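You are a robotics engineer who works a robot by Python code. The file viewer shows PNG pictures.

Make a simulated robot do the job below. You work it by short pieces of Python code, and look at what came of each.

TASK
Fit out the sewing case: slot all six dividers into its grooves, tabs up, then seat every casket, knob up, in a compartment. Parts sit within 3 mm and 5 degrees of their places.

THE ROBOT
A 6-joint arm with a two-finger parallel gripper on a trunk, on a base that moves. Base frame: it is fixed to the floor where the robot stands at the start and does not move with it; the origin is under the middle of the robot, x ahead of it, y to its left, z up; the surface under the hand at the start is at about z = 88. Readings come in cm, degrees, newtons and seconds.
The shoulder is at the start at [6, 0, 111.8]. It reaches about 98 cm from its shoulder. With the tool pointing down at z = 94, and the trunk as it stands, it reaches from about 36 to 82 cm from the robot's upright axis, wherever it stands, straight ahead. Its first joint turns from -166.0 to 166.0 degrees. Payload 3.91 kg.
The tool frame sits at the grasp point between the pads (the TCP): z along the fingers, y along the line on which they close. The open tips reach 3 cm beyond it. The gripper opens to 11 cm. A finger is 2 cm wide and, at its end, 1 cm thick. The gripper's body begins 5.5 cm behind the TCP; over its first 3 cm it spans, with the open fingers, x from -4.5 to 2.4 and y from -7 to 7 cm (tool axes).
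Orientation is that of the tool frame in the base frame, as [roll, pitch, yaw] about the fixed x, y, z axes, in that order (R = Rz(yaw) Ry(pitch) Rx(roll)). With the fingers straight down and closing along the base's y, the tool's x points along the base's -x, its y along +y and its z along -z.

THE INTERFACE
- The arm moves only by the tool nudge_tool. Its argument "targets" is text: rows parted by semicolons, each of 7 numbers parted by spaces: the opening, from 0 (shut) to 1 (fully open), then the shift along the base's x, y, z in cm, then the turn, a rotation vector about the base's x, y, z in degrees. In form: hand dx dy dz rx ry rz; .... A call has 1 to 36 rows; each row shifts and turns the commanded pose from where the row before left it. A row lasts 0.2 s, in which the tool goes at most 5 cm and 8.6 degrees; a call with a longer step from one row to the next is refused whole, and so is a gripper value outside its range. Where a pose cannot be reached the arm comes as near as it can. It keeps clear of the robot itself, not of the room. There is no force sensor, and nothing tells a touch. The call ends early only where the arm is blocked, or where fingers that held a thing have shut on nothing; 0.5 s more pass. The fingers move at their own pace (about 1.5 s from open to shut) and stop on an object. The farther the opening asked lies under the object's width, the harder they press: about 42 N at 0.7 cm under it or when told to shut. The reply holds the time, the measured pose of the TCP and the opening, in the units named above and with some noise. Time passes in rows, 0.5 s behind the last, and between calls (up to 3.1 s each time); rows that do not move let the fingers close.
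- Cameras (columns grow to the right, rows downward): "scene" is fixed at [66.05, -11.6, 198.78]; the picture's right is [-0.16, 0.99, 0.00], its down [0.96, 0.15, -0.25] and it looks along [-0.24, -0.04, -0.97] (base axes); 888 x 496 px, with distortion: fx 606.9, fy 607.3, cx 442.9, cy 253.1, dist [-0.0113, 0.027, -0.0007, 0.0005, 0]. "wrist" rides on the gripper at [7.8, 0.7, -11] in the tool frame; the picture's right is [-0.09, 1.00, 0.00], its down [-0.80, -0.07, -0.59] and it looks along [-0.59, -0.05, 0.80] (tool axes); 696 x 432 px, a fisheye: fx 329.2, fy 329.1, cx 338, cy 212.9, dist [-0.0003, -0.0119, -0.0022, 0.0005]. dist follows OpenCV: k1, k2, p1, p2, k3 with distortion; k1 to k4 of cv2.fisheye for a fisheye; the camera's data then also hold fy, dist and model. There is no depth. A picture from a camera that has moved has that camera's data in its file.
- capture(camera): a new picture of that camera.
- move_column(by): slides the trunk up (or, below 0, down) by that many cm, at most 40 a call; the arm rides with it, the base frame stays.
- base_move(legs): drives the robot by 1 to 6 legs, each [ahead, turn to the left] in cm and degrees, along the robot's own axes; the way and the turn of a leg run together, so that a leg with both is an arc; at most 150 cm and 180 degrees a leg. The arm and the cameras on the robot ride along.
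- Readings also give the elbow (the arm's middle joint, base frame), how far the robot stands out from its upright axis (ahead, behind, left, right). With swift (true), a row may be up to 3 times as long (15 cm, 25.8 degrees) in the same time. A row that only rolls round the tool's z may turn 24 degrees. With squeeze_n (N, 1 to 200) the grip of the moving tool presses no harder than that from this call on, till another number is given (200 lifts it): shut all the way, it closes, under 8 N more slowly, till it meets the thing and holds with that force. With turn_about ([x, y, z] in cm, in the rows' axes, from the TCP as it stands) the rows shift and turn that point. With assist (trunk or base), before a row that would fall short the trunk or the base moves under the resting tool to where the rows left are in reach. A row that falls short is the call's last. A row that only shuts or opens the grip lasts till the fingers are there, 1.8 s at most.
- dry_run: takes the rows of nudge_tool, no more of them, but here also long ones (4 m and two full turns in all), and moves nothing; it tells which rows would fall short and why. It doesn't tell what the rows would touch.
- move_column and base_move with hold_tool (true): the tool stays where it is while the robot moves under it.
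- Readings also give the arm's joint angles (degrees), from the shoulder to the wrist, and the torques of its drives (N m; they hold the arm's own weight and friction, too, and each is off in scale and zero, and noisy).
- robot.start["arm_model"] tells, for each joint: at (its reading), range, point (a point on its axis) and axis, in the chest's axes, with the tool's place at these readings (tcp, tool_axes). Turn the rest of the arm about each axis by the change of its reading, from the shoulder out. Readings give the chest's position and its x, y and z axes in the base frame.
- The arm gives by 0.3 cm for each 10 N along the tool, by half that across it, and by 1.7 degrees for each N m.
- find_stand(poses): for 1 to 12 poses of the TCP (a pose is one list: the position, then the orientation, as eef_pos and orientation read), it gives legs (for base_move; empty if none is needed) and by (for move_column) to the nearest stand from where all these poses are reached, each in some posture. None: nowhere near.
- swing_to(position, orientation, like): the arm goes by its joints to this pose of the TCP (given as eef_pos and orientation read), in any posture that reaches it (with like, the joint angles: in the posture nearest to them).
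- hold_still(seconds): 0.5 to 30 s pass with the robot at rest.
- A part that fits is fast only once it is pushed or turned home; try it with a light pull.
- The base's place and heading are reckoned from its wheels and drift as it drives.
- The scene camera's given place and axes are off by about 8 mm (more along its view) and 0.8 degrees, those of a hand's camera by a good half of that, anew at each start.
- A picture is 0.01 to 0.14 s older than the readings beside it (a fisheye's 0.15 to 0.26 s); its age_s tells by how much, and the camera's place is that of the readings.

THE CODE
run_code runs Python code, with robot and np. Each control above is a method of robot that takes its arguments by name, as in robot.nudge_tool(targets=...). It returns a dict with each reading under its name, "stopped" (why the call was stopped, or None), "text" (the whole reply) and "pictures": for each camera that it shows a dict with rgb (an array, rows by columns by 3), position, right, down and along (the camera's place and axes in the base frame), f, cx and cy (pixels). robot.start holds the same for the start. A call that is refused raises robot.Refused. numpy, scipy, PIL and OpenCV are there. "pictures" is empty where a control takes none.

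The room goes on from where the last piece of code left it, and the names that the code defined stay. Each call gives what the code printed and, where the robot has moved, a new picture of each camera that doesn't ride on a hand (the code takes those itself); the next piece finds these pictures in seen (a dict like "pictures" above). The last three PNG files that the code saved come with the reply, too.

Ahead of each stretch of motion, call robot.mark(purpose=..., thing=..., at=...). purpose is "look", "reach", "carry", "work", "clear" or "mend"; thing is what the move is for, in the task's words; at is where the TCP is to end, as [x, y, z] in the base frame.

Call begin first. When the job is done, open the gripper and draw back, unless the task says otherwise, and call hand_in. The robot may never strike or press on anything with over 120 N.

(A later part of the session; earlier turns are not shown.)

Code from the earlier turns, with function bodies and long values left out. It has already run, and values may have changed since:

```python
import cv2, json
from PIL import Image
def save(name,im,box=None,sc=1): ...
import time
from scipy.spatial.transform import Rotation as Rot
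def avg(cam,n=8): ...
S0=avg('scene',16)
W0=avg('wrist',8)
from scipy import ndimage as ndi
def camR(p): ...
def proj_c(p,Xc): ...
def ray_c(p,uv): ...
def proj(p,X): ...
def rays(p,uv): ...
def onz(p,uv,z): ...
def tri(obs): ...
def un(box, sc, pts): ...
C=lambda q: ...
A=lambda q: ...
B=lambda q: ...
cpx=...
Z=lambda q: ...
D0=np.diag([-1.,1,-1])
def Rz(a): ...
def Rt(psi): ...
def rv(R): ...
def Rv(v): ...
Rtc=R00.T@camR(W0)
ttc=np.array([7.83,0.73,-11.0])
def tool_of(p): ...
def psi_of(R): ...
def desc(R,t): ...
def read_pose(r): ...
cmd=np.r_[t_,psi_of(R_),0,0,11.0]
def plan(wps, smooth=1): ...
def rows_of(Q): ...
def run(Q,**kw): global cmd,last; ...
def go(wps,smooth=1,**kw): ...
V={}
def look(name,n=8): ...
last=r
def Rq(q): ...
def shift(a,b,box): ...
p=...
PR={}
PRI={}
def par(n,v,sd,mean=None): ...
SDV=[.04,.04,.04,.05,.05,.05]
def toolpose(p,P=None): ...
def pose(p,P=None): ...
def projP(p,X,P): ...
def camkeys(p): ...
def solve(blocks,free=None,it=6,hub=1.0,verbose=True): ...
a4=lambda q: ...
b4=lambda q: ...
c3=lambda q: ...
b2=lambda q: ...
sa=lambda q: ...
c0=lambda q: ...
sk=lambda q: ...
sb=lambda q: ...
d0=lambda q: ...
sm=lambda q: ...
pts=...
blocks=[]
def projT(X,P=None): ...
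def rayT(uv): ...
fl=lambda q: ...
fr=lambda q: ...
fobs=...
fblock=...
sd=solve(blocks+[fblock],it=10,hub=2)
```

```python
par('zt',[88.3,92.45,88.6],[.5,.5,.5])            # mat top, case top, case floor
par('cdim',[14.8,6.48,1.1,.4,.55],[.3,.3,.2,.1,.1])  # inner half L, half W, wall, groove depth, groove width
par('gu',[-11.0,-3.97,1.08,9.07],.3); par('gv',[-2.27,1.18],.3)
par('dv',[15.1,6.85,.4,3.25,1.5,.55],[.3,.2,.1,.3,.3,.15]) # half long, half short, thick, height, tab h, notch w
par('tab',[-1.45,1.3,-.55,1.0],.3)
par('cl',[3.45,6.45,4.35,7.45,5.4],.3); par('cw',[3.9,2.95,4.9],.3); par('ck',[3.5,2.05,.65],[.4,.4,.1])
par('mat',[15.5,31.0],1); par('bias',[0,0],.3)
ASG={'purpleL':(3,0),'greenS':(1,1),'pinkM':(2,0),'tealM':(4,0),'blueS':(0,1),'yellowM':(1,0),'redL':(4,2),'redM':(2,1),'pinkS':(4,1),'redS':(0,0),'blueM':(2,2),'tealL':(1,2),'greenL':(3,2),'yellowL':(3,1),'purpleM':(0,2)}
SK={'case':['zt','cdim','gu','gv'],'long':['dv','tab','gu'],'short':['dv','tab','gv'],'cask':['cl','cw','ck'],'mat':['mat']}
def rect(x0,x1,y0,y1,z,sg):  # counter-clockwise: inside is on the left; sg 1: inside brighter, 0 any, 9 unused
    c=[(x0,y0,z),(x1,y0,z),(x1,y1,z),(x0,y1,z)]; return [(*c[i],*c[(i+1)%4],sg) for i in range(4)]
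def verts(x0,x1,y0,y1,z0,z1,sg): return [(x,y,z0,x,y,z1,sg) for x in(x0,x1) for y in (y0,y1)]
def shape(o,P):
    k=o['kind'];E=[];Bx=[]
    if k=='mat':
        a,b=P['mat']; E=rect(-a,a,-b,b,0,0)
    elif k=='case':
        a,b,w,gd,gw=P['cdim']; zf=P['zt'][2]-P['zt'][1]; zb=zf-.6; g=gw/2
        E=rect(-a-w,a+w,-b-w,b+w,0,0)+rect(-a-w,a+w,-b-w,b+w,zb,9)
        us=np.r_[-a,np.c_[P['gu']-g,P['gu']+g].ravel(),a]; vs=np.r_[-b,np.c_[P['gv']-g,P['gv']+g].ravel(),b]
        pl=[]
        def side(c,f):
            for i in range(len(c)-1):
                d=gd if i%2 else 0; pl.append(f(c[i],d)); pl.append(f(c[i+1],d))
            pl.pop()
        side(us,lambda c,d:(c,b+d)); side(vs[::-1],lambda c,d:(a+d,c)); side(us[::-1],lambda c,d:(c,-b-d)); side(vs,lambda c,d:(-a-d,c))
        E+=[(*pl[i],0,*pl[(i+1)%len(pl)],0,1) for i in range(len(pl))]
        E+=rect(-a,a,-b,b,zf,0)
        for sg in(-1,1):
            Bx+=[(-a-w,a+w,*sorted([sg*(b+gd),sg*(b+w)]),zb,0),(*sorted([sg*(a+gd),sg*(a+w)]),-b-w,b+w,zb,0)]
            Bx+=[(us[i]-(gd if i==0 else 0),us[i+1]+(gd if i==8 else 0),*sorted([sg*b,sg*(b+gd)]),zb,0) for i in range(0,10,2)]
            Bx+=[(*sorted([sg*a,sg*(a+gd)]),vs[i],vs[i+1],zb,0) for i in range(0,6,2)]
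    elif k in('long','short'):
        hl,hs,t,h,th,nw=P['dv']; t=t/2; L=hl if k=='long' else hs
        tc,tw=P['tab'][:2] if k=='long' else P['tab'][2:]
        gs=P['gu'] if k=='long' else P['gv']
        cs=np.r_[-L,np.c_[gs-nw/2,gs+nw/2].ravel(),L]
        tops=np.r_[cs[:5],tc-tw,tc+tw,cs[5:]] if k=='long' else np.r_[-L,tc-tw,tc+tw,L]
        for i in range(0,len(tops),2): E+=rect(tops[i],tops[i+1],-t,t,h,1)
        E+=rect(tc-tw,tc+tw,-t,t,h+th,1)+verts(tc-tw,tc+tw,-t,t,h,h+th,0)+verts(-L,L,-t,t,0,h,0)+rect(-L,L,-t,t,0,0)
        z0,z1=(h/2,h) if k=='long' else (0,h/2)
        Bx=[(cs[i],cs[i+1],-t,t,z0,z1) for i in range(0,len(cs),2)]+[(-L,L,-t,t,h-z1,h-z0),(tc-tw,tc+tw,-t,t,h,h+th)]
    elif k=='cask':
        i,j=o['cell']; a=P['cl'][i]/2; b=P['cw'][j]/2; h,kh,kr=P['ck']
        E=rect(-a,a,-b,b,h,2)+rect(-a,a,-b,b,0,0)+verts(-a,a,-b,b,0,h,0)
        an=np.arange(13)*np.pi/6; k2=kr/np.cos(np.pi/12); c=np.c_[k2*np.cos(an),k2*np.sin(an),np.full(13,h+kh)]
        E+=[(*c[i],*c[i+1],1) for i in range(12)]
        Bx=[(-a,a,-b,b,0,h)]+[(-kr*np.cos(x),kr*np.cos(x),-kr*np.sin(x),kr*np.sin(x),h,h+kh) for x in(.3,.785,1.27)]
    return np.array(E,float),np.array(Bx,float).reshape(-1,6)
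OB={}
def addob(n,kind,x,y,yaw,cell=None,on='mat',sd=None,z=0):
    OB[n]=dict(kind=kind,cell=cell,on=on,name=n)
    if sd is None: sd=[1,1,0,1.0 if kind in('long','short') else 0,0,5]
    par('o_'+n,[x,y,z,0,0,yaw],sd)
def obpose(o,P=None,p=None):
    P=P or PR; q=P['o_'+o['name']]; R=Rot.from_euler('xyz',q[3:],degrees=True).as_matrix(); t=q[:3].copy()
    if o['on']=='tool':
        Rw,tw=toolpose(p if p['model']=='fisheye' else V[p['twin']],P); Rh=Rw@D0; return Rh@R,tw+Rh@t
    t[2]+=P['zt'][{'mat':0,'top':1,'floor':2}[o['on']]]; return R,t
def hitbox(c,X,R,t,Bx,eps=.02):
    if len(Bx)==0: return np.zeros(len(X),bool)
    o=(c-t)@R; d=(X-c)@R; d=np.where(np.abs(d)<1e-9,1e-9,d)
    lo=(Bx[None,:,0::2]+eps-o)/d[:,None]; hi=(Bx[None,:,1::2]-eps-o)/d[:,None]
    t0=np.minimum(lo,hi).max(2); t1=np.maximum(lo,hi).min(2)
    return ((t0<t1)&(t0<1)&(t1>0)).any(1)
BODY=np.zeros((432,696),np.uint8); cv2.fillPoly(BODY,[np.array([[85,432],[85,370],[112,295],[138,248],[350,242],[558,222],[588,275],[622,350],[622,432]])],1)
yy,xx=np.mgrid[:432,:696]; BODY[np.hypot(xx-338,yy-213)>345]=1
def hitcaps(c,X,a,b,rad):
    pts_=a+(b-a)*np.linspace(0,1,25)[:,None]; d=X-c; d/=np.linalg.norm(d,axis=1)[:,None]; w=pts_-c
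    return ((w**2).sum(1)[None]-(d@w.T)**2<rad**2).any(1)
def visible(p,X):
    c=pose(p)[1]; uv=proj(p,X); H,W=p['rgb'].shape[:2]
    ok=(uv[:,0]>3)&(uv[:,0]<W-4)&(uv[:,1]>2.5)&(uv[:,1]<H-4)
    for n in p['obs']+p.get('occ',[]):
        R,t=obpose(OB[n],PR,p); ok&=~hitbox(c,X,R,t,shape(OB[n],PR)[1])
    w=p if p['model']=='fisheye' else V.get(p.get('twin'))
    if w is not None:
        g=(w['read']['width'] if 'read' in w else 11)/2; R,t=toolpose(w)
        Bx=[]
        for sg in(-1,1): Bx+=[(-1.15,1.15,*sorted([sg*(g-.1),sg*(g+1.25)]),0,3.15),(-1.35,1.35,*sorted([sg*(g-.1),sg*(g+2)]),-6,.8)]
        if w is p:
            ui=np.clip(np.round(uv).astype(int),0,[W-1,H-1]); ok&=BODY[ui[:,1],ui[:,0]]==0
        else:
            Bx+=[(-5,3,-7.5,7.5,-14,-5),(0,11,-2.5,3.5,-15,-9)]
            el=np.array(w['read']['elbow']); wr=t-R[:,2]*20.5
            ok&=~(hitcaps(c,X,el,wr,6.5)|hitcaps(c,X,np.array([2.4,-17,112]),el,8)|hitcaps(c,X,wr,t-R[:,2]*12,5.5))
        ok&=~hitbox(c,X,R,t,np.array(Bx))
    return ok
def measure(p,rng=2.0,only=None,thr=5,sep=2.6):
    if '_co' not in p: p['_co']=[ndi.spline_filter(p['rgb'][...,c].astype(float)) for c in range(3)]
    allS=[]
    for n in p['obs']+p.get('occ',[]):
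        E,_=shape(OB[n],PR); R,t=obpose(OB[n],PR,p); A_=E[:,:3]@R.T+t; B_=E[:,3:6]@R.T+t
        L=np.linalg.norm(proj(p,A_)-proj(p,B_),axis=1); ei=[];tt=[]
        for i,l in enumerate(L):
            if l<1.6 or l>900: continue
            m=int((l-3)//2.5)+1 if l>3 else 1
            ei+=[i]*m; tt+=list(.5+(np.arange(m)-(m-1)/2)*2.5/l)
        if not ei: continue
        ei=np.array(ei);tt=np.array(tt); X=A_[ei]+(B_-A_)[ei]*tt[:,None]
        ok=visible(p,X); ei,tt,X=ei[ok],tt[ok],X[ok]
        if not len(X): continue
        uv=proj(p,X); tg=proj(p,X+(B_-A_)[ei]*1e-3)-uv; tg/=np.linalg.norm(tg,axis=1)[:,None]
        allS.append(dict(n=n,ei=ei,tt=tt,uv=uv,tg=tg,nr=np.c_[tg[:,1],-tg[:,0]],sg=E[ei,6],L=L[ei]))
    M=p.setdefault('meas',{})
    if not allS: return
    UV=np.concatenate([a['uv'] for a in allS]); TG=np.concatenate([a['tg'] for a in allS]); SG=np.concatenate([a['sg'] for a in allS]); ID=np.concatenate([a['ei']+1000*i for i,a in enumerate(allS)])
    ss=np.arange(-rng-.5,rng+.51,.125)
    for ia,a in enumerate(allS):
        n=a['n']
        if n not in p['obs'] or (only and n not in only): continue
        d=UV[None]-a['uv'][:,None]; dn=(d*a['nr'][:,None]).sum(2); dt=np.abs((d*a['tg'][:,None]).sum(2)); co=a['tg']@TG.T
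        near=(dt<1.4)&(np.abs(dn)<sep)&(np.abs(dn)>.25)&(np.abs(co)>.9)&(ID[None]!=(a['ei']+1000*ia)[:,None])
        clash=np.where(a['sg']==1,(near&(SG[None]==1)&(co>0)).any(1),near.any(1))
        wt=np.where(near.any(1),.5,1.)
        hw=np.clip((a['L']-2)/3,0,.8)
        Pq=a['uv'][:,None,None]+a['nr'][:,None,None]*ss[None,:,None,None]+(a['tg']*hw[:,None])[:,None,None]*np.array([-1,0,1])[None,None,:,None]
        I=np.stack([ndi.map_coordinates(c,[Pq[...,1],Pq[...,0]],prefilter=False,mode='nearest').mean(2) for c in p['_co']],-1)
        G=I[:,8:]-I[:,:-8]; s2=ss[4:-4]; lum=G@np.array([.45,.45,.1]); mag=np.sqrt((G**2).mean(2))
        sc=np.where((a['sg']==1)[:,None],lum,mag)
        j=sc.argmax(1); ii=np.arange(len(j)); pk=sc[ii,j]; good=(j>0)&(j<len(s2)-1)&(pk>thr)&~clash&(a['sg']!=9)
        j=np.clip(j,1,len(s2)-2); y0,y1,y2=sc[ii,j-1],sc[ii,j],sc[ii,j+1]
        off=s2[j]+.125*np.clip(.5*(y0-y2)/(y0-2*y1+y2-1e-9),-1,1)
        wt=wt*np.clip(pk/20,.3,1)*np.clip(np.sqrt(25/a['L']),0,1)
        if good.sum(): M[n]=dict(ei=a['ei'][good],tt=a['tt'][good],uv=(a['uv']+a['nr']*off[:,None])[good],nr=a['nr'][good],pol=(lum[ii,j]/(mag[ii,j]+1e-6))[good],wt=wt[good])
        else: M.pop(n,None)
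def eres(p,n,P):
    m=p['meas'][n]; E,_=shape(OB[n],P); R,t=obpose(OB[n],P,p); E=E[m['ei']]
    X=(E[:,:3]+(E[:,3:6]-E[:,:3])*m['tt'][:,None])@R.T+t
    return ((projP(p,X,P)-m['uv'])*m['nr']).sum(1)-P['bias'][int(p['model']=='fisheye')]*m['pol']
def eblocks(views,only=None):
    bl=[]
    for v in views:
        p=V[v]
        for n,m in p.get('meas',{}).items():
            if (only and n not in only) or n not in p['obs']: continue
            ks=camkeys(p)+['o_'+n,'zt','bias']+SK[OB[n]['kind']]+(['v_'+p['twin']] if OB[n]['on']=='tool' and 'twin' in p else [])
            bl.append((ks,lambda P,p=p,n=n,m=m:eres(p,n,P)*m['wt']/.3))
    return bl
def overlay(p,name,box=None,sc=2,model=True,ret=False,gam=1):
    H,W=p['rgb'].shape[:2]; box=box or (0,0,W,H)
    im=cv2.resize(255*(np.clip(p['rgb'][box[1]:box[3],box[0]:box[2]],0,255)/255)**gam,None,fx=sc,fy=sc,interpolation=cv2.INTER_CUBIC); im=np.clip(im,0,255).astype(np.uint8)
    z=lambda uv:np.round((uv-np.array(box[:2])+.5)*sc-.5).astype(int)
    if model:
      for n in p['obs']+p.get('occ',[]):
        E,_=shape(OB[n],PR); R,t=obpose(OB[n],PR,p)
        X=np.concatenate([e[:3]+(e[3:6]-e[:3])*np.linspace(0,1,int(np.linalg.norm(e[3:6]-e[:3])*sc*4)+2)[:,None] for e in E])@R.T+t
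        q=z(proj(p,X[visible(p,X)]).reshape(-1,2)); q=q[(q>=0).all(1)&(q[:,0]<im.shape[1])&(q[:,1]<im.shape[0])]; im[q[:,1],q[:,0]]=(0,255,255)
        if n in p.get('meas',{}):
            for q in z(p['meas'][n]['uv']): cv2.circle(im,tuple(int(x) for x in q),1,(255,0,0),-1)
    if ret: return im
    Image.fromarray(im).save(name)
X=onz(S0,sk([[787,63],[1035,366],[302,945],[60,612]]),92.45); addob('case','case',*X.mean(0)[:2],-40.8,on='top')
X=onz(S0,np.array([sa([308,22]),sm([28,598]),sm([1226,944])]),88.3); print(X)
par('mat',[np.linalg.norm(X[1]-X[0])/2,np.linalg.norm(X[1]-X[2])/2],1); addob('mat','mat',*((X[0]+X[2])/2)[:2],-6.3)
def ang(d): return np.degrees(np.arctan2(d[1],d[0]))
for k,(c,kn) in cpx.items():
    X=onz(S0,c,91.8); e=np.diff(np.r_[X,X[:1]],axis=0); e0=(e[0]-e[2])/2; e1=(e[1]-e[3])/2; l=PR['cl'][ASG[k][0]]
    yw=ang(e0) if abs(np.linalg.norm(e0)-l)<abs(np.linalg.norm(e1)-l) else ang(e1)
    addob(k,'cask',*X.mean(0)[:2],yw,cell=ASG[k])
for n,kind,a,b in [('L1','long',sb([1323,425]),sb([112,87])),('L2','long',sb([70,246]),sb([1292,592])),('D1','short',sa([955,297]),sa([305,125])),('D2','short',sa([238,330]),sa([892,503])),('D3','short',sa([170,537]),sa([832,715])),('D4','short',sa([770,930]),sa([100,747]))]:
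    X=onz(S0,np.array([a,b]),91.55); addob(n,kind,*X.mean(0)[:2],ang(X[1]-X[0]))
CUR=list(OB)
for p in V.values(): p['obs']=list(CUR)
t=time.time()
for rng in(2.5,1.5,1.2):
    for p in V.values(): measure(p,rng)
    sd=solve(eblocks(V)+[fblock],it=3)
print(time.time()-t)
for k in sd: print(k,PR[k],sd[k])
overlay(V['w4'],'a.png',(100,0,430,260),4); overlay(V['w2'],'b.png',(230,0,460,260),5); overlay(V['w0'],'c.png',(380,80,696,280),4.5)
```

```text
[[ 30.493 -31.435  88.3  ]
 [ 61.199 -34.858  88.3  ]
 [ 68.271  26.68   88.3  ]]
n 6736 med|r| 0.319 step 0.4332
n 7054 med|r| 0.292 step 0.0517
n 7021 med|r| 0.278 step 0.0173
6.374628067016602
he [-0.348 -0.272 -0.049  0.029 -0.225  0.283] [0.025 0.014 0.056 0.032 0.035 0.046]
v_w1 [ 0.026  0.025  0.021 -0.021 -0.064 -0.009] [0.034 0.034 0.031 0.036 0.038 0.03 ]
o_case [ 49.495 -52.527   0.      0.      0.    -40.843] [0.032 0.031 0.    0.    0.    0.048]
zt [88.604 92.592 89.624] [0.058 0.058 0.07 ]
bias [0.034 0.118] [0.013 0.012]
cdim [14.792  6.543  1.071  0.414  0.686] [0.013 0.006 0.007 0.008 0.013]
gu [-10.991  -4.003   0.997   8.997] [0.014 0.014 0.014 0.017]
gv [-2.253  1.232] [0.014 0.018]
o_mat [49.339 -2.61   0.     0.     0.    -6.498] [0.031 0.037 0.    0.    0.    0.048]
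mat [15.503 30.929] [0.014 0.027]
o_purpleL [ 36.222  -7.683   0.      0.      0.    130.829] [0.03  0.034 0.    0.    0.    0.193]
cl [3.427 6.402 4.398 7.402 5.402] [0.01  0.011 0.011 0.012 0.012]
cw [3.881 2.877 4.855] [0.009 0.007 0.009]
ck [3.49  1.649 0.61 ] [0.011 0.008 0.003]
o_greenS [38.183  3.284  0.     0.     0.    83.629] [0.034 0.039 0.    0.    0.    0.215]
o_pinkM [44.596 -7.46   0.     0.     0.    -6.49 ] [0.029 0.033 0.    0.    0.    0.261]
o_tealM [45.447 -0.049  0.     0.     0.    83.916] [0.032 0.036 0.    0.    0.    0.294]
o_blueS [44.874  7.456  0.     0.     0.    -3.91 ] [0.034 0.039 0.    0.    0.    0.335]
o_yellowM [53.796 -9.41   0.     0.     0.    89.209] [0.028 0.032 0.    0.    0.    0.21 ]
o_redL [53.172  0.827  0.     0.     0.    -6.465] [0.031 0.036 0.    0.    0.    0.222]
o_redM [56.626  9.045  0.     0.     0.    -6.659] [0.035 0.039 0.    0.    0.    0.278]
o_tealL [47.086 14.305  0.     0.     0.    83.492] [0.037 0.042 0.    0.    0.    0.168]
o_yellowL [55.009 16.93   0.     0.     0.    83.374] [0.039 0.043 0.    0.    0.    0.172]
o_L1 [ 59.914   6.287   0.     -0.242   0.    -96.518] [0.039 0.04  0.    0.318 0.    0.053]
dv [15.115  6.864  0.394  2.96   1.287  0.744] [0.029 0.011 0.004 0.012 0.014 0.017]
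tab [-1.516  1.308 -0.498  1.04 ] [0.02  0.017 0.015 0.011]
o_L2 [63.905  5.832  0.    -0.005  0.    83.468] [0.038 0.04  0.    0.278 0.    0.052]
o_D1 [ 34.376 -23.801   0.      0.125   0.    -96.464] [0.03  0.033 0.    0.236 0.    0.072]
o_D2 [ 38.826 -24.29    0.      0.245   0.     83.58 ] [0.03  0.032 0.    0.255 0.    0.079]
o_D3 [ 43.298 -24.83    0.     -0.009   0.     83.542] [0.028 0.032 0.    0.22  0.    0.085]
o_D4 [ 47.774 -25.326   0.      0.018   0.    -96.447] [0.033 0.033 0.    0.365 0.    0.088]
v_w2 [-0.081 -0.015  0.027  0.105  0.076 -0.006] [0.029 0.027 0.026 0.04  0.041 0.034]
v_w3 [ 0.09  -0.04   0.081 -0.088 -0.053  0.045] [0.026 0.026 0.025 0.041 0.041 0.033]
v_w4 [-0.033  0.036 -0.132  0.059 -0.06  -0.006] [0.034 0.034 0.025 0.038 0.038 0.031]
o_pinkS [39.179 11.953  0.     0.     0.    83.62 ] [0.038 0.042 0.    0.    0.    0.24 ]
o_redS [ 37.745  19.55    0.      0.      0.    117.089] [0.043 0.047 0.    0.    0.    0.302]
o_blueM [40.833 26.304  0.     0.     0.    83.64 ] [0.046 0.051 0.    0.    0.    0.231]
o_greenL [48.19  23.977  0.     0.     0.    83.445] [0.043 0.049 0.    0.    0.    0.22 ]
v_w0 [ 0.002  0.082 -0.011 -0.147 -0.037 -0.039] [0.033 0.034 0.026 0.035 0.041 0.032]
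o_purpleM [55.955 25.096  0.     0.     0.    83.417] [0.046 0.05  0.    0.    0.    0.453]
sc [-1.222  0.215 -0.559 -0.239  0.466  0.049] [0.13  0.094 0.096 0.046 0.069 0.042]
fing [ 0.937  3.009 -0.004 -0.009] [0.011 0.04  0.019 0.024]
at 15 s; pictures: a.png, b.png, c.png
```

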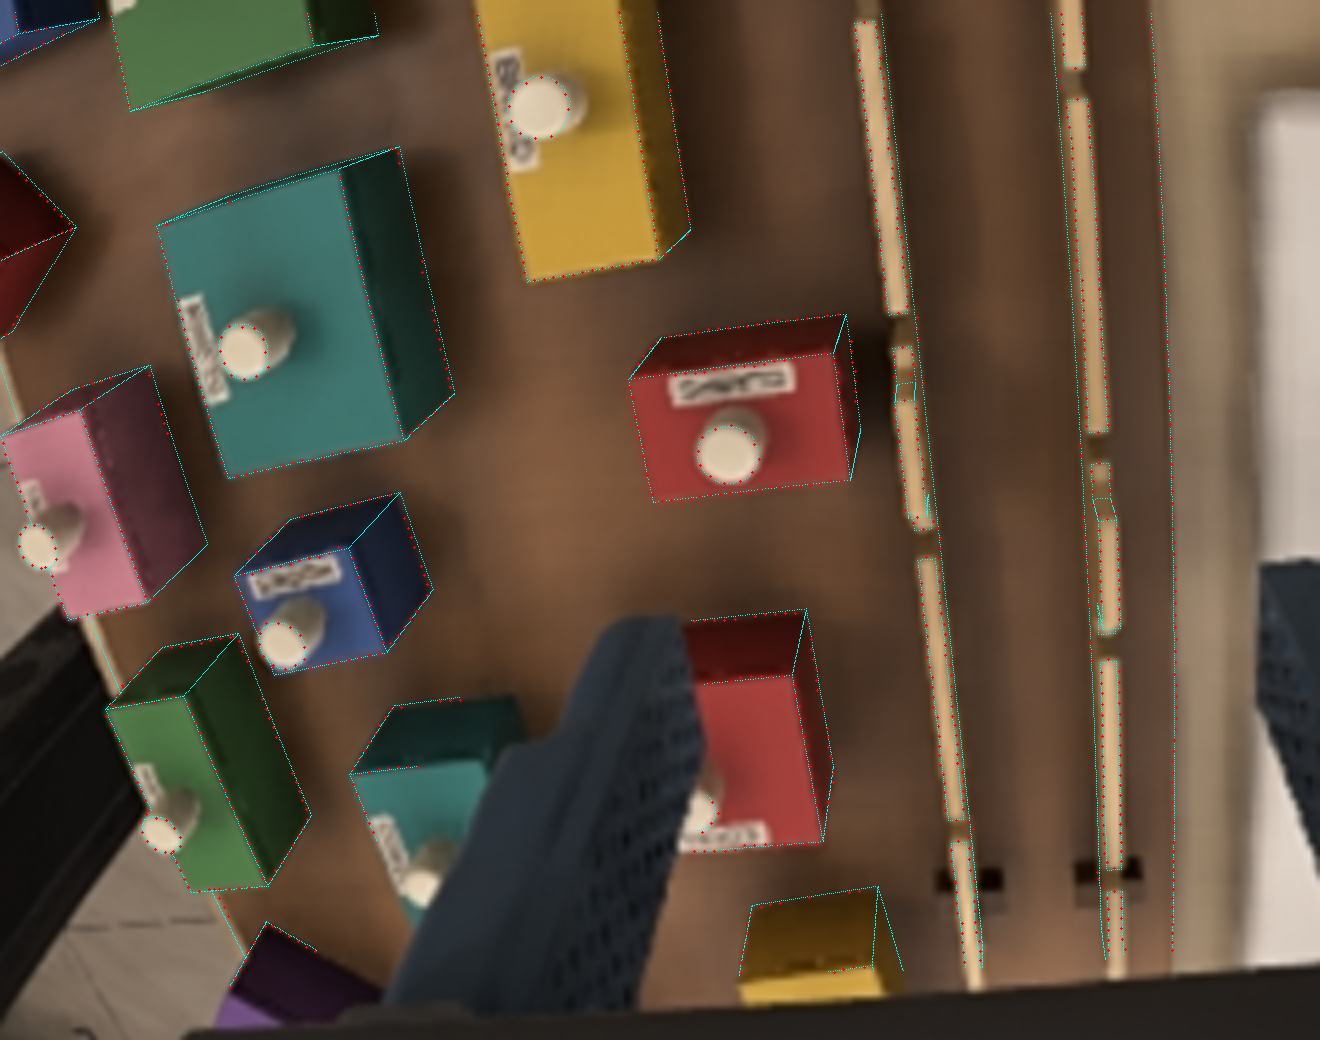

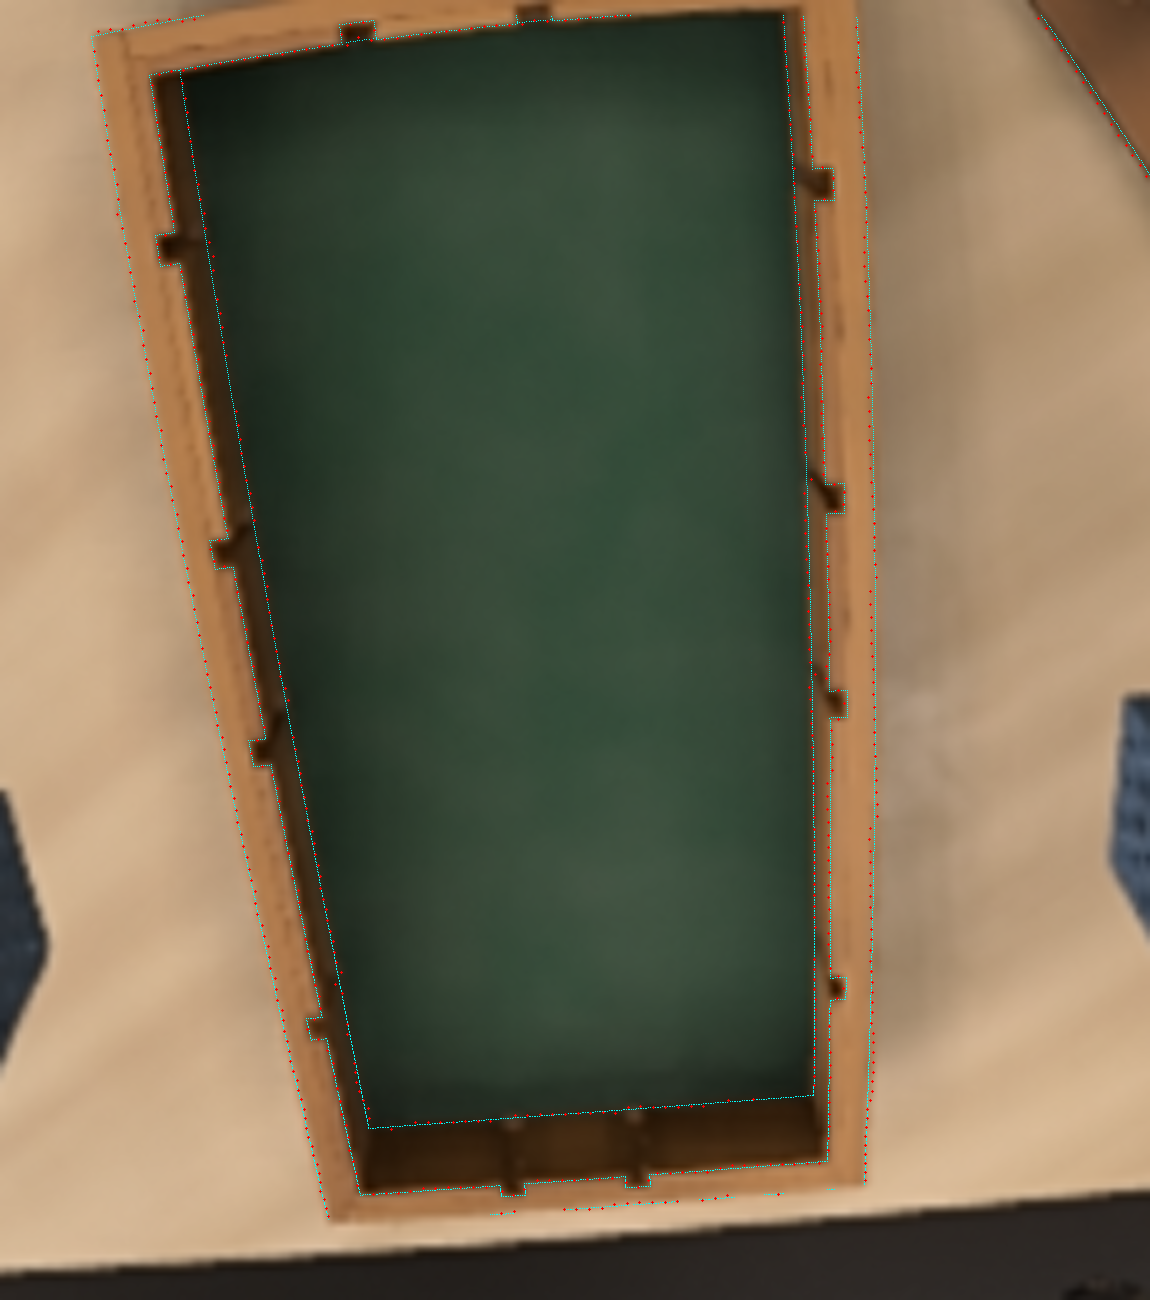

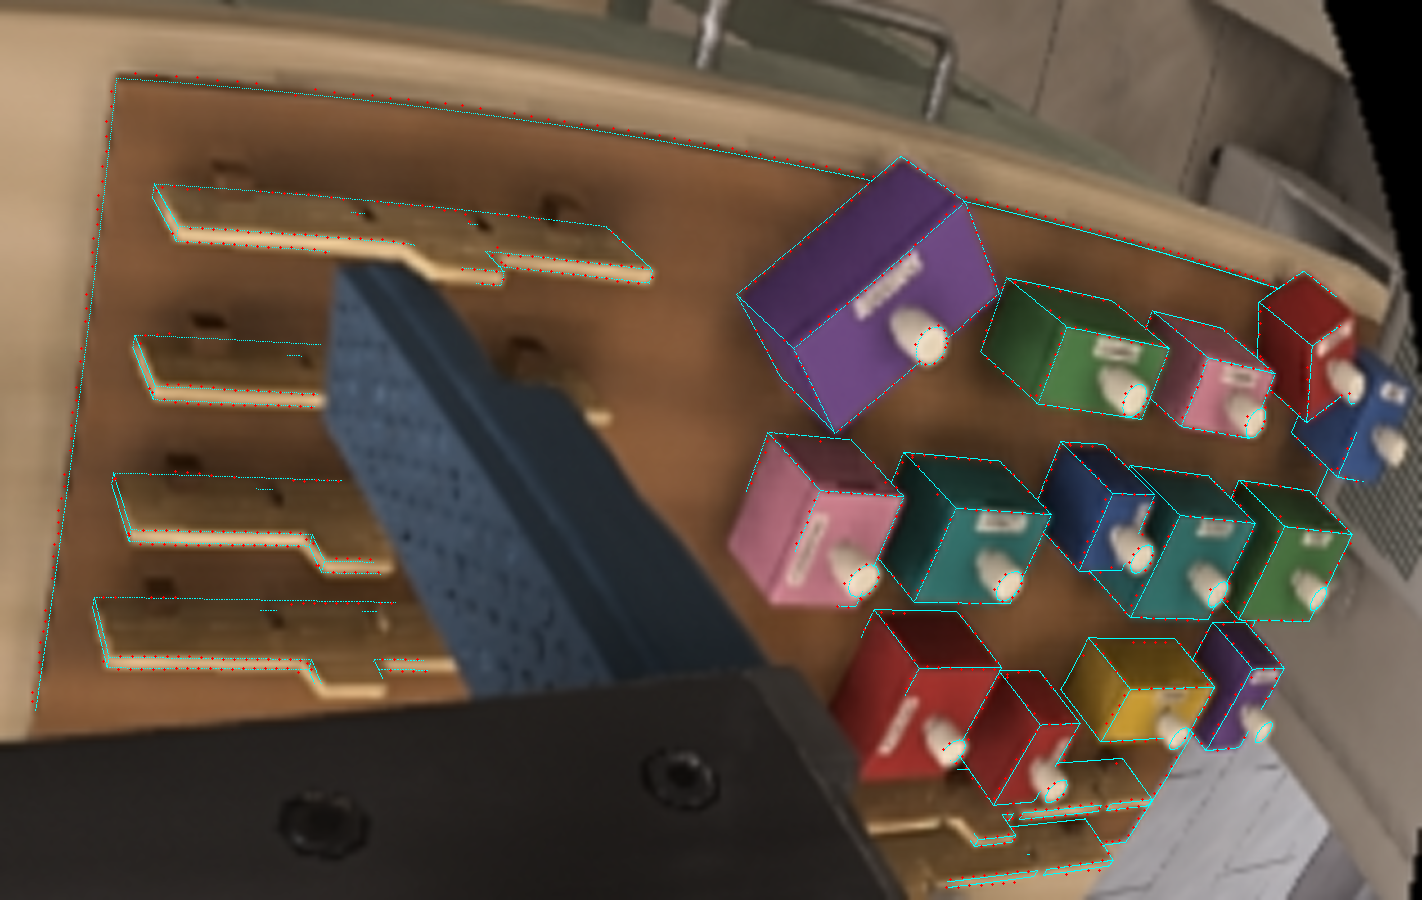

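```python
_shape=shape
def shape(o,P):
    E,Bx=_shape(o,P)
    if o['kind']=='mat':
        a,b=P['mat']; E=np.r_[E,np.array(rect(-a,a,-b,b,-.45,9))]; Bx=np.array([[-a,a,-b,b,-.45,0]])
    if o['kind']=='case':
        E[4:8,2]=E[4:8,5]=-4.45; Bx[:,4]=-4.45
    return E,Bx
SDV=np.array([.1,.1,.1,.12,.12,.12])
for k in V:
    if k[0]=='w': PRI['v_'+k]=(np.zeros(6),np.array([.6,.6,.1,.12,.12,.6]) if k=='w0' else SDV)
for rng in(1.5,1.2):
    for p in V.values(): measure(p,rng)
    sd=solve(eblocks(V)+[fblock],it=3)
for k in sd:
    if k[:2]!='o_' or k in('o_case','o_L1','o_L2'): print(k,PR[k],sd[k])
def state(R,t,ref=None):
    ps=psi_of(R); ref=cmd[3] if ref is None else ref; ps=ref+(ps-ref+180)%360-180
    return np.r_[t,ps,rv(Rz(-ps)@R@D0)[:2]]
def desc(R,t): return str(np.round(state(R,t),2))
def look(name=None,n=6,fit=True,free=(),rngs=(4,2,1.2),occ=()):
    name=name or 'w%d'%len(V)
    p=avg('wrist',n); p['cmd']=cmd.copy(); p['read']={k:v for k,v in last.items() if k!='pictures'}; p['name']=name; p['obs']=[o for o in CUR if o not in occ]; p['occ']=list(occ)
    prev=[k for k in V if k[0]=='w' and k!='w0'][-1]
    V[name]=p; par('v_'+name,PR['v_'+prev]*(np.linalg.norm(V[prev]['cmd'][:3]-cmd[:3])<15),SDV,np.zeros(6))
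    if fit: refit(p,free,rngs)
    return p
def refit(p,free=(),rngs=(4,2,1.2)):
    name=p['name']
    for i,rng in enumerate(rngs):
        measure(p,rng); sd=solve(eblocks([name]),free=['v_'+name]+['o_'+o for o in free],it=4,hub=max(1,rng),verbose=i==len(rngs)-1)
    print(name,'cam-cmd',np.round(state(*tool_of(p))-p['cmd'][:6],2),'fit-cam',np.round(state(*toolpose(p))-state(*tool_of(p)),2),'\n   fit',desc(*toolpose(p)),'sd',np.round(sd['v_'+name],2))
    for o in free:
        if 'o_'+o in sd: print('  ',o,PR['o_'+o],sd['o_'+o])
def at(n,loc):
    R,t=obpose(OB[n]); return R@np.array(loc,float)+t
g=at('L1',[2.5,0,4.3])-PR['v_w4'][:3]; ps=PR['o_L1'][5]
robot.mark(purpose='reach',thing='long divider',at=g.tolist())
r=go([([g[0],g[1],98,ps,.15,.42,2.6],2.5),([*g,ps,.15,.42,2.6],1.6)])
p=look(); overlay(p,'a.png',(150,0,500,260),4)
```

```text
n 6930 med|r| 0.243 step 0.0464
n 6917 med|r| 0.24 step 0.0119
he [-0.345 -0.27  -0.066  0.003 -0.207  0.355] [0.028 0.023 0.057 0.06  0.06  0.082]
v_w1 [ 0.001  0.034  0.007  0.001 -0.053  0.017] [0.078 0.078 0.061 0.068 0.068 0.06 ]
o_case [ 49.472 -52.525   0.      0.      0.    -40.909] [0.064 0.068 0.    0.    0.    0.082]
zt [88.704 92.563 89.593] [0.083 0.08  0.09 ]
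bias [-0.005  0.096] [0.013 0.012]
cdim [14.787  6.541  1.077  0.413  0.68 ] [0.023 0.01  0.007 0.008 0.013]
gu [-10.986  -4.001   0.995   8.994] [0.02  0.015 0.014 0.02 ]
gv [-2.257  1.23 ] [0.015 0.018]
mat [15.419 30.833] [0.024 0.048]
cl [3.423 6.405 4.403 7.407 5.408] [0.011 0.014 0.012 0.015 0.013]
cw [3.895 2.889 4.864] [0.01  0.008 0.011]
ck [3.404 1.648 0.615] [0.011 0.008 0.003]
o_L1 [ 59.953   6.307   0.     -0.088   0.    -96.562] [0.073 0.072 0.    0.341 0.    0.084]
dv [15.121  6.872  0.402  2.859  1.273  0.736] [0.035 0.014 0.004 0.013 0.013 0.017]
tab [-1.512  1.304 -0.487  1.051] [0.02  0.017 0.015 0.012]
o_L2 [63.933  5.851  0.     0.028  0.    83.441] [0.075 0.073 0.    0.286 0.    0.084]
v_w2 [-0.083 -0.056 -0.005  0.165  0.093 -0.014] [0.061 0.059 0.051 0.074 0.078 0.063]
v_w3 [ 0.082 -0.003  0.073 -0.11  -0.098  0.055] [0.056 0.057 0.049 0.076 0.077 0.062]
v_w4 [ 0.006  0.051 -0.147  0.029 -0.004  0.025] [0.074 0.077 0.049 0.066 0.068 0.06 ]
v_w0 [-0.013  0.114  0.014 -0.165 -0.013 -0.036] [0.065 0.063 0.048 0.061 0.066 0.06 ]
sc [-1.336  0.314 -0.531 -0.279  0.396  0.003] [0.148 0.11  0.143 0.048 0.074 0.077]
fing [ 0.938  3.01  -0.001 -0.004] [0.01  0.04  0.02  0.024]
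t 17.6 rows 11 cmd [ 59.67   3.77  93.15 -96.56   0.15   0.42   2.6 ] 
   read [ 59.55   3.82  93.09 -96.6    0.1   -0.1 ] w 2.59 tq [0.33, -24.96, -0.5, -7.53, 0.08, -0.12, 0.03] stopped: None
n 1112 med|r| 0.325 step 0.0011
w6 cam-cmd [-0.27  0.13 -0.01  0.02 -0.14 -0.36] fit-cam [ 0.25 -0.09  0.16  0.1   0.08 -0.02] 
   fit [ 59.64   3.81  93.3  -96.44   0.09   0.04] sd [0.   0.   0.   0.03 0.02 0.01]
at 18 s; pictures: scene, a.png
```

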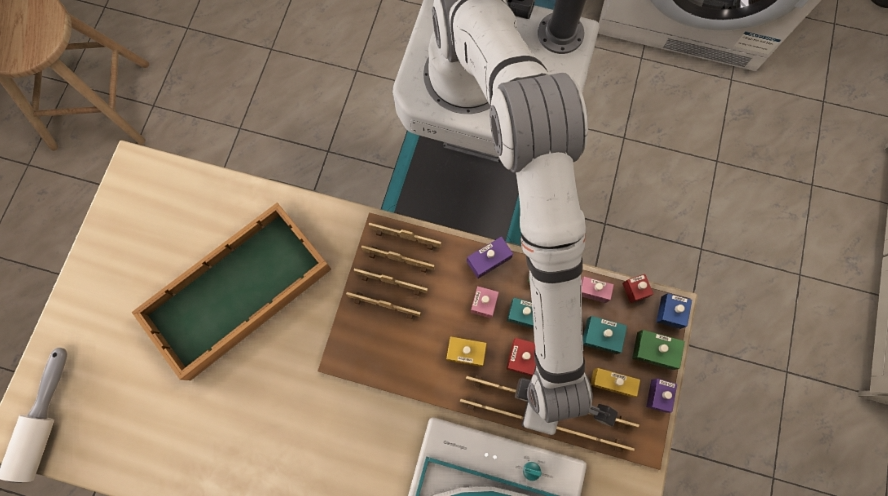

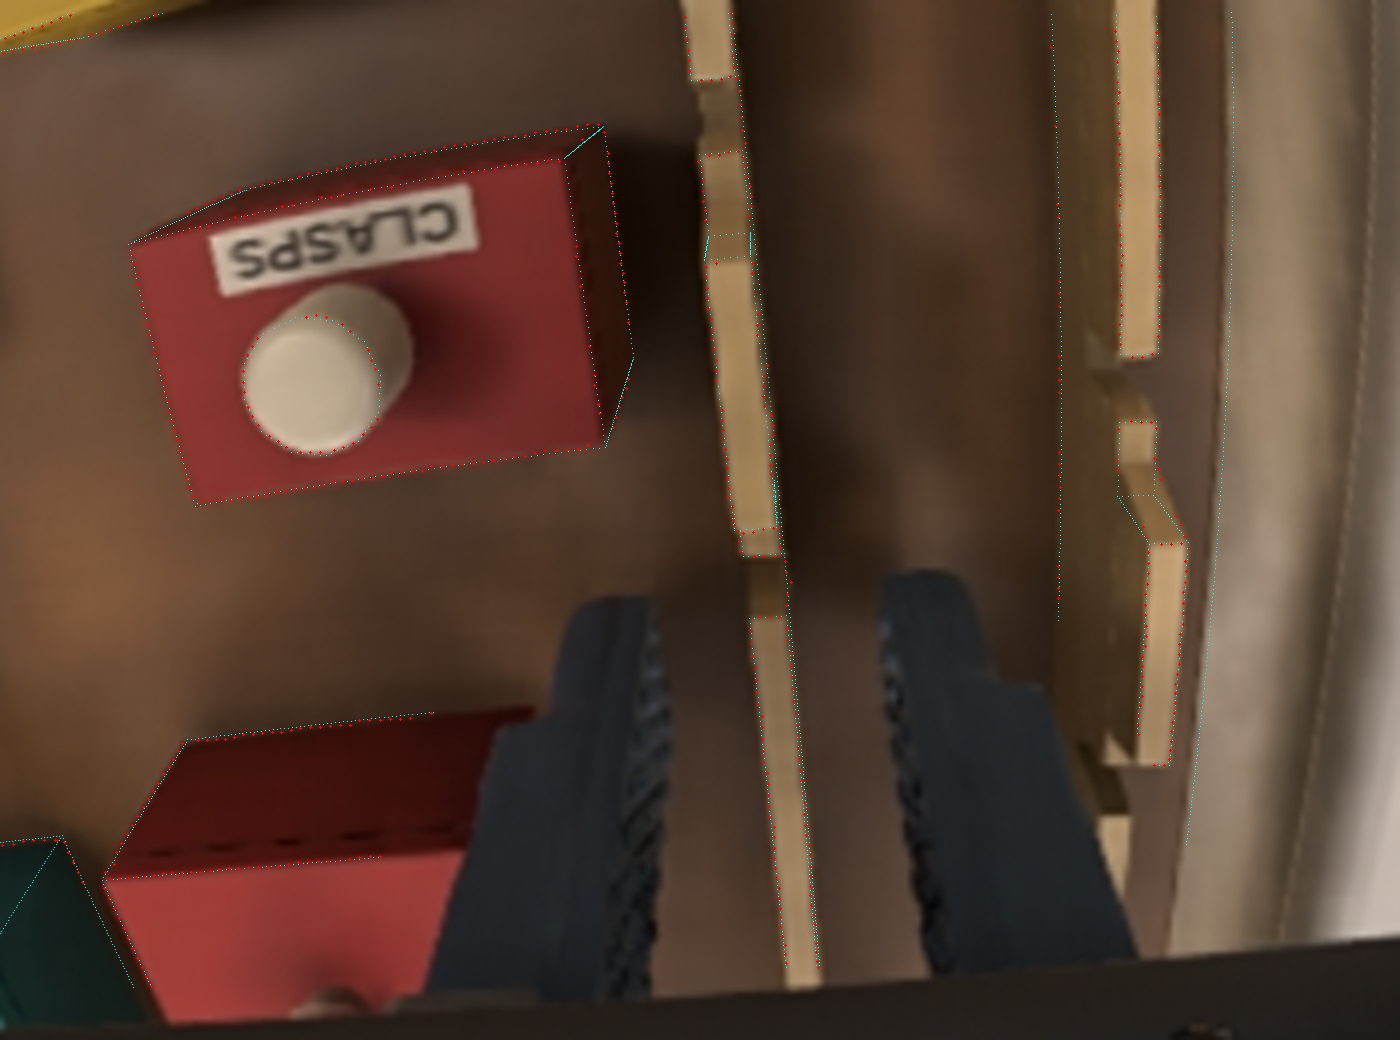

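```python
import copy
keepPR=copy.deepcopy(PR)
def gfit(views=None,rngs=(1.5,),it=3):
    views=views or list(V)
    for rng in rngs:
        for v in views: measure(V[v],rng)
        sd=solve(eblocks(views)+[fblock],it=it)
    return sd
sd=gfit()
for k in sd:
    if k[:2]=='v_' or k in('he','sc','zt','dv','gu','ck'): print(k,PR[k])
for k,p in V.items():
    if k[0]=='w' and k!='w0': print(k,'fit-cmd',state(*toolpose(p),p['cmd'][3])-p['cmd'][:6],'read-cmd',state(*read_pose(p['read']),p['cmd'][3])-p['cmd'][:6])
keep2=copy.deepcopy(PR)
TB=np.array([0,0,0,0,-.1,-.42,0])
for k,p in V.items():
    if k[0]=='w' and k not in('w0','w1'): p['_tool']=(Rq(p['cmd']+TB),p['cmd'][:3].copy())
sd=solve(eblocks(V)+[fblock],it=3,hub=30); sd=solve(eblocks(V)+[fblock],it=5)
for k in sd:
    if k[:2]=='v_' or k in('he','sc','zt','dv','gu','ck'): print(k,PR[k])
overlay(V['w6'],'a.png',(280,0,480,260),5,model=False,gam=.7)
```

```text
n 8195 med|r| 0.25 step 0.0158
he [-0.336 -0.284 -0.072 -0.012 -0.216  0.28 ]
v_w1 [-0.014  0.011 -0.022 -0.02  -0.052  0.012]
zt [88.68  92.541 89.573]
gu [-10.989  -4.002   0.996   8.999]
ck [3.396 1.651 0.617]
dv [15.132  6.876  0.399  2.857  1.281  0.737]
v_w2 [-0.104 -0.045 -0.029  0.15   0.114 -0.015]
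v_w3 [ 0.039  0.013  0.046 -0.099 -0.05   0.035]
v_w4 [-0.071  0.092 -0.173  0.045  0.019  0.007]
v_w0 [-0.048  0.099 -0.021 -0.175 -0.015 -0.037]
sc [-1.359  0.324 -0.524 -0.264  0.417  0.065]
v_w6 [ 0.178 -0.05   0.144 -0.051 -0.103  0.088]
w1 fit-cmd [-0.014  0.011 -0.022  0.012 -0.092 -0.238] read-cmd [ 0.024  0.044  0.004  0.042 -0.    -0.2  ]
w2 fit-cmd [-0.146  0.1    0.034  0.096 -0.035 -0.271] read-cmd [-0.06  0.11 -0.05  0.    0.   -0.4 ]
w3 fit-cmd [-0.121  0.229  0.195  0.05  -0.245 -0.449] read-cmd [-0.22  0.07  0.15  0.   -0.2  -0.4 ]
w4 fit-cmd [ 0.049  0.44  -0.208 -0.099 -0.167 -0.418] read-cmd [-0.01  0.18 -0.19 -0.2  -0.1  -0.4 ]
w6 fit-cmd [-0.094  0.084  0.135  0.109 -0.036 -0.401] read-cmd [-0.117  0.049 -0.061 -0.038 -0.05  -0.52 ]
n 8195 med|r| 0.272 step 0.0005
n 8195 med|r| 0.251 step 0.0084
he [-0.332 -0.263 -0.087  0.032 -0.205  0.366]
v_w1 [ 0.032 -0.027 -0.036 -0.007 -0.069 -0.013]
zt [88.707 92.564 89.599]
gu [-10.972  -3.996   0.995   8.985]
ck [3.391 1.649 0.616]
dv [15.111  6.866  0.398  2.853  1.281  0.734]
v_w2 [-0.094 -0.013 -0.006  0.159  0.065  0.072]
v_w3 [-0.061  0.049  0.154 -0.082  0.068  0.034]
v_w4 [ 0.134  0.201 -0.235  0.003  0.006 -0.106]
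v_w0 [ 0.037  0.012 -0.06  -0.138 -0.024 -0.049]
sc [-1.331  0.131 -0.659 -0.264  0.403 -0.033]
v_w6 [-0.01  -0.142  0.125 -0.008 -0.115  0.1  ]
at 18 s; pictures: a.png
```

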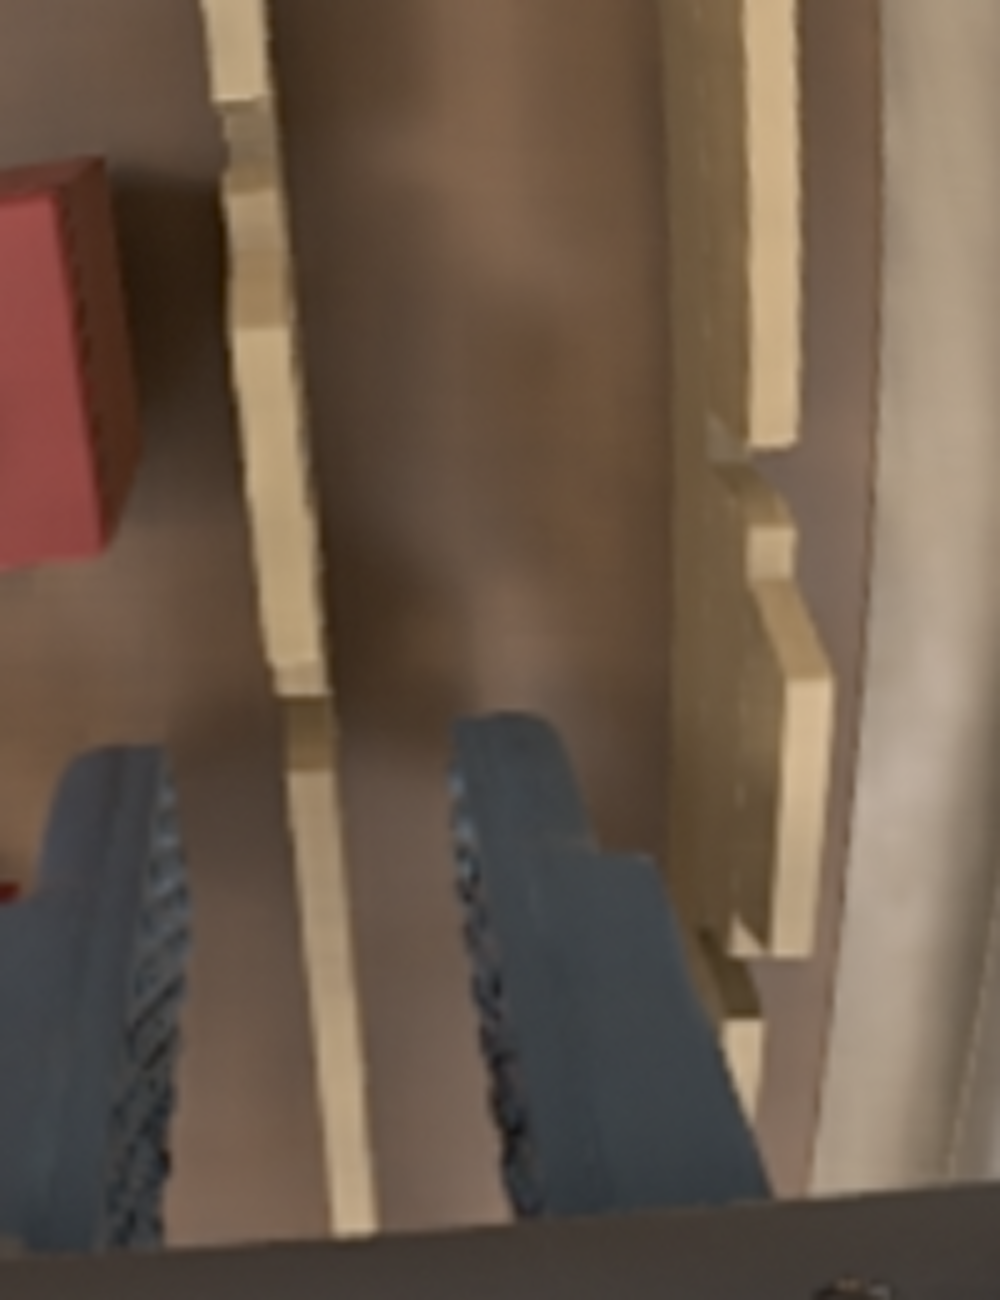

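```python
def basepose(p):
    ps=p['cmd'][3]
    q=(state(*tool_of(p),ps)+state(*read_pose(p['read']),ps)+(p['cmd']+TB)[:6])/3
    p['_tool']=(Rq(q),q[:3].copy())
for k,p in V.items():
    if k[0]=='w' and k not in('w0','w1'): basepose(p)
_shape2=shape
def shape(o,P):
    E,Bx=_shape2(o,P)
    if o['kind'] in('long','short'):
        E[-12:-8,6]=9
        i=2 if o['kind']=='long' else 0
        E[4*i+1,6]=9; E[4*(i+1)+3,6]=9
    return E,Bx
solve(eblocks(V)+[fblock],it=3,hub=30); sd=gfit()
for k in sd:
    if k[:2]=='v_' or k in('he','sc','zt','dv','gu','ck','o_case'): print(k,PR[k])
def look(name=None,n=6,fit=True,free=(),rngs=(5,2.5,1.2),occ=(),scene=False):
    name=name or 'w%d'%len(V)
    p=avg('wrist',n); p['cmd']=cmd.copy(); p['read']={k:v for k,v in last.items() if k!='pictures'}; p['name']=name; p['obs']=[o for o in CUR if o not in occ]; p['occ']=list(occ)
    basepose(p); V[name]=p; par('v_'+name,np.zeros(6),SDV)
    if fit: refit(p,free,rngs)
    return p
def slook(p,n=3):
    q=avg('scene',n); q['name']='s'+p['name'][1:]; q['twin']=p['name']; q['obs']=list(p['obs']); q['occ']=list(p['occ']); V[q['name']]=q; return q
def refit(p,free=(),rngs=(5,2.5,1.2)):
    name=p['name']
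    for i,rng in enumerate(rngs):
        measure(p,rng); sd=solve(eblocks([name]),free=['v_'+name]+['o_'+o for o in free],it=4,hub=max(1,rng),verbose=i==len(rngs)-1)
    ps=p['cmd'][3]
    print(name,'cam-cmd',np.round(state(*tool_of(p),ps)-(p['cmd']+TB)[:6],2),'fit-cmd',np.round(state(*toolpose(p),ps)-(p['cmd']+TB)[:6],2),'sd',np.round(sd['v_'+name],2))
    for o in free:
        if 'o_'+o in sd: print('  ',o,PR['o_'+o],sd['o_'+o])
def take(n,p,sd):
    R,t=obpose(OB[n]); Rw,tw=toolpose(p); Rh=Rw@D0
    q=np.r_[Rh.T@(t-tw),Rot.from_matrix(Rh.T@R).as_euler('xyz',degrees=True)]
    print('in hand',n,q)
    OB[n+'h']=dict(OB[n],on='tool',name=n+'h'); par('o_'+n+'h',q,sd)
    CUR.remove(n); CUR.append(n+'h'); return q
def place_state(n,loc,yaw=0,ref=None):
    # tool state that puts held n at case-frame loc with yaw
    Rc,tc=obpose(OB['case']); q=PR['o_'+n+'h']; Ro=Rot.from_euler('xyz',q[3:],degrees=True).as_matrix()
    Rh=Rc@Rz(yaw)@Ro.T; t=Rc@np.array(loc,float)+tc-Rh@q[:3]
    return state(Rh@D0,t,ref)
def incase(n,p=None):
    Rc,tc=obpose(OB['case']); R,t=obpose(OB[n],PR,p)
    return np.r_[Rc.T@(t-tc),Rot.from_matrix(Rc.T@R).as_euler('xyz',degrees=True)]
def grip(w,**kw):
    q=cmd.copy(); q[6]=w; return run(np.array([cmd,q]),**kw)
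q=take('L1',V['w6'],[.05,.05,.03,.3,.15,.3])
for a in (PR['o_L1h'],PRI['o_L1h'][0]): a[[1,3,5]]=0
r=grip(0)
if 0.03<r['width']<0.6:
    tg=place_state('L1',[0,PR['gv'][0],.7])-TB[:6]; print(tg)
    robot.mark(purpose='carry',thing='long divider',at=(tg[:3]-[0,0,3.7]).tolist())
    up=cmd.copy(); up[2]+=2.4; up2=cmd.copy(); up2[2]=102
    ov=np.r_[tg,0]; ov[2]=101
    r=go([(up,1.2),(up2,3.5),(ov,4.9),(np.r_[tg,0],1.1)])
    p=look(free=['L1h']); print(incase('L1h',p)); overlay(p,'a.png',(130,0,530,260),3.5)
```

```text
n 8195 med|r| 0.272 step 0.0001
n 8169 med|r| 0.254 step 0.0348
he [-0.334 -0.273 -0.08   0.017 -0.209  0.312]
v_w1 [-0.004 -0.004 -0.042 -0.007 -0.063 -0.014]
o_case [ 49.439 -52.561   0.      0.      0.    -40.889]
zt [88.683 92.545 89.578]
gu [-10.98   -3.997   0.998   8.99 ]
ck [3.394 1.649 0.617]
dv [15.106  6.873  0.397  2.857  1.286  0.735]
v_w2 [-0.101 -0.04   0.002  0.13   0.096  0.038]
v_w3 [ 0.019  0.049  0.058 -0.095 -0.005  0.011]
v_w4 [ 0.04   0.137 -0.163  0.01   0.017 -0.014]
v_w0 [-0.018  0.057 -0.054 -0.149 -0.021 -0.058]
sc [-1.33   0.261 -0.623 -0.282  0.427  0.016]
v_w6 [ 0.063 -0.096  0.144  0.009 -0.109  0.097]
in hand L1 [-2.515  0.008 -4.589 -0.29  -0.007 -0.069]
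t 18.6 rows 1 cmd [ 59.67   3.77  93.15 -96.56   0.15   0.42   0.  ] 
   read [ 59.57   3.83  93.06 -96.6    0.1   -0.1 ] w 0.28 tq [-0.11, -24.73, -0.15, -7.69, -0.03, -0.05, -0.04] stopped: None
[ 49.864 -55.913  97.834 -40.889   0.1     0.427]
t 23.5 rows 23 cmd [ 49.86 -55.91  97.83 -40.89   0.1    0.43   0.  ] 
   read [ 49.86 -56.05  97.76 -41.     0.3    0.1 ] w 0.28 tq [0.55, -24.96, -0.27, -7.95, 0.09, -0.02, 0.03] stopped: None
n 635 med|r| 0.187 step 0.0032
w7 cam-cmd [-0.02 -0.03 -0.04 -0.08  0.25  0.08] fit-cmd [ 0.11  0.06  0.13 -0.12  0.33  0.15] sd [0.01 0.01 0.01 0.08 0.07 0.03]
   L1h [-2.494 -0.014 -4.535  0.207 -0.008  0.143] [0.01  0.012 0.02  0.166 0.132 0.104]
[ 0.056 -2.119  0.89   0.533  0.154  0.018]
at 24 s; pictures: scene, a.png
```

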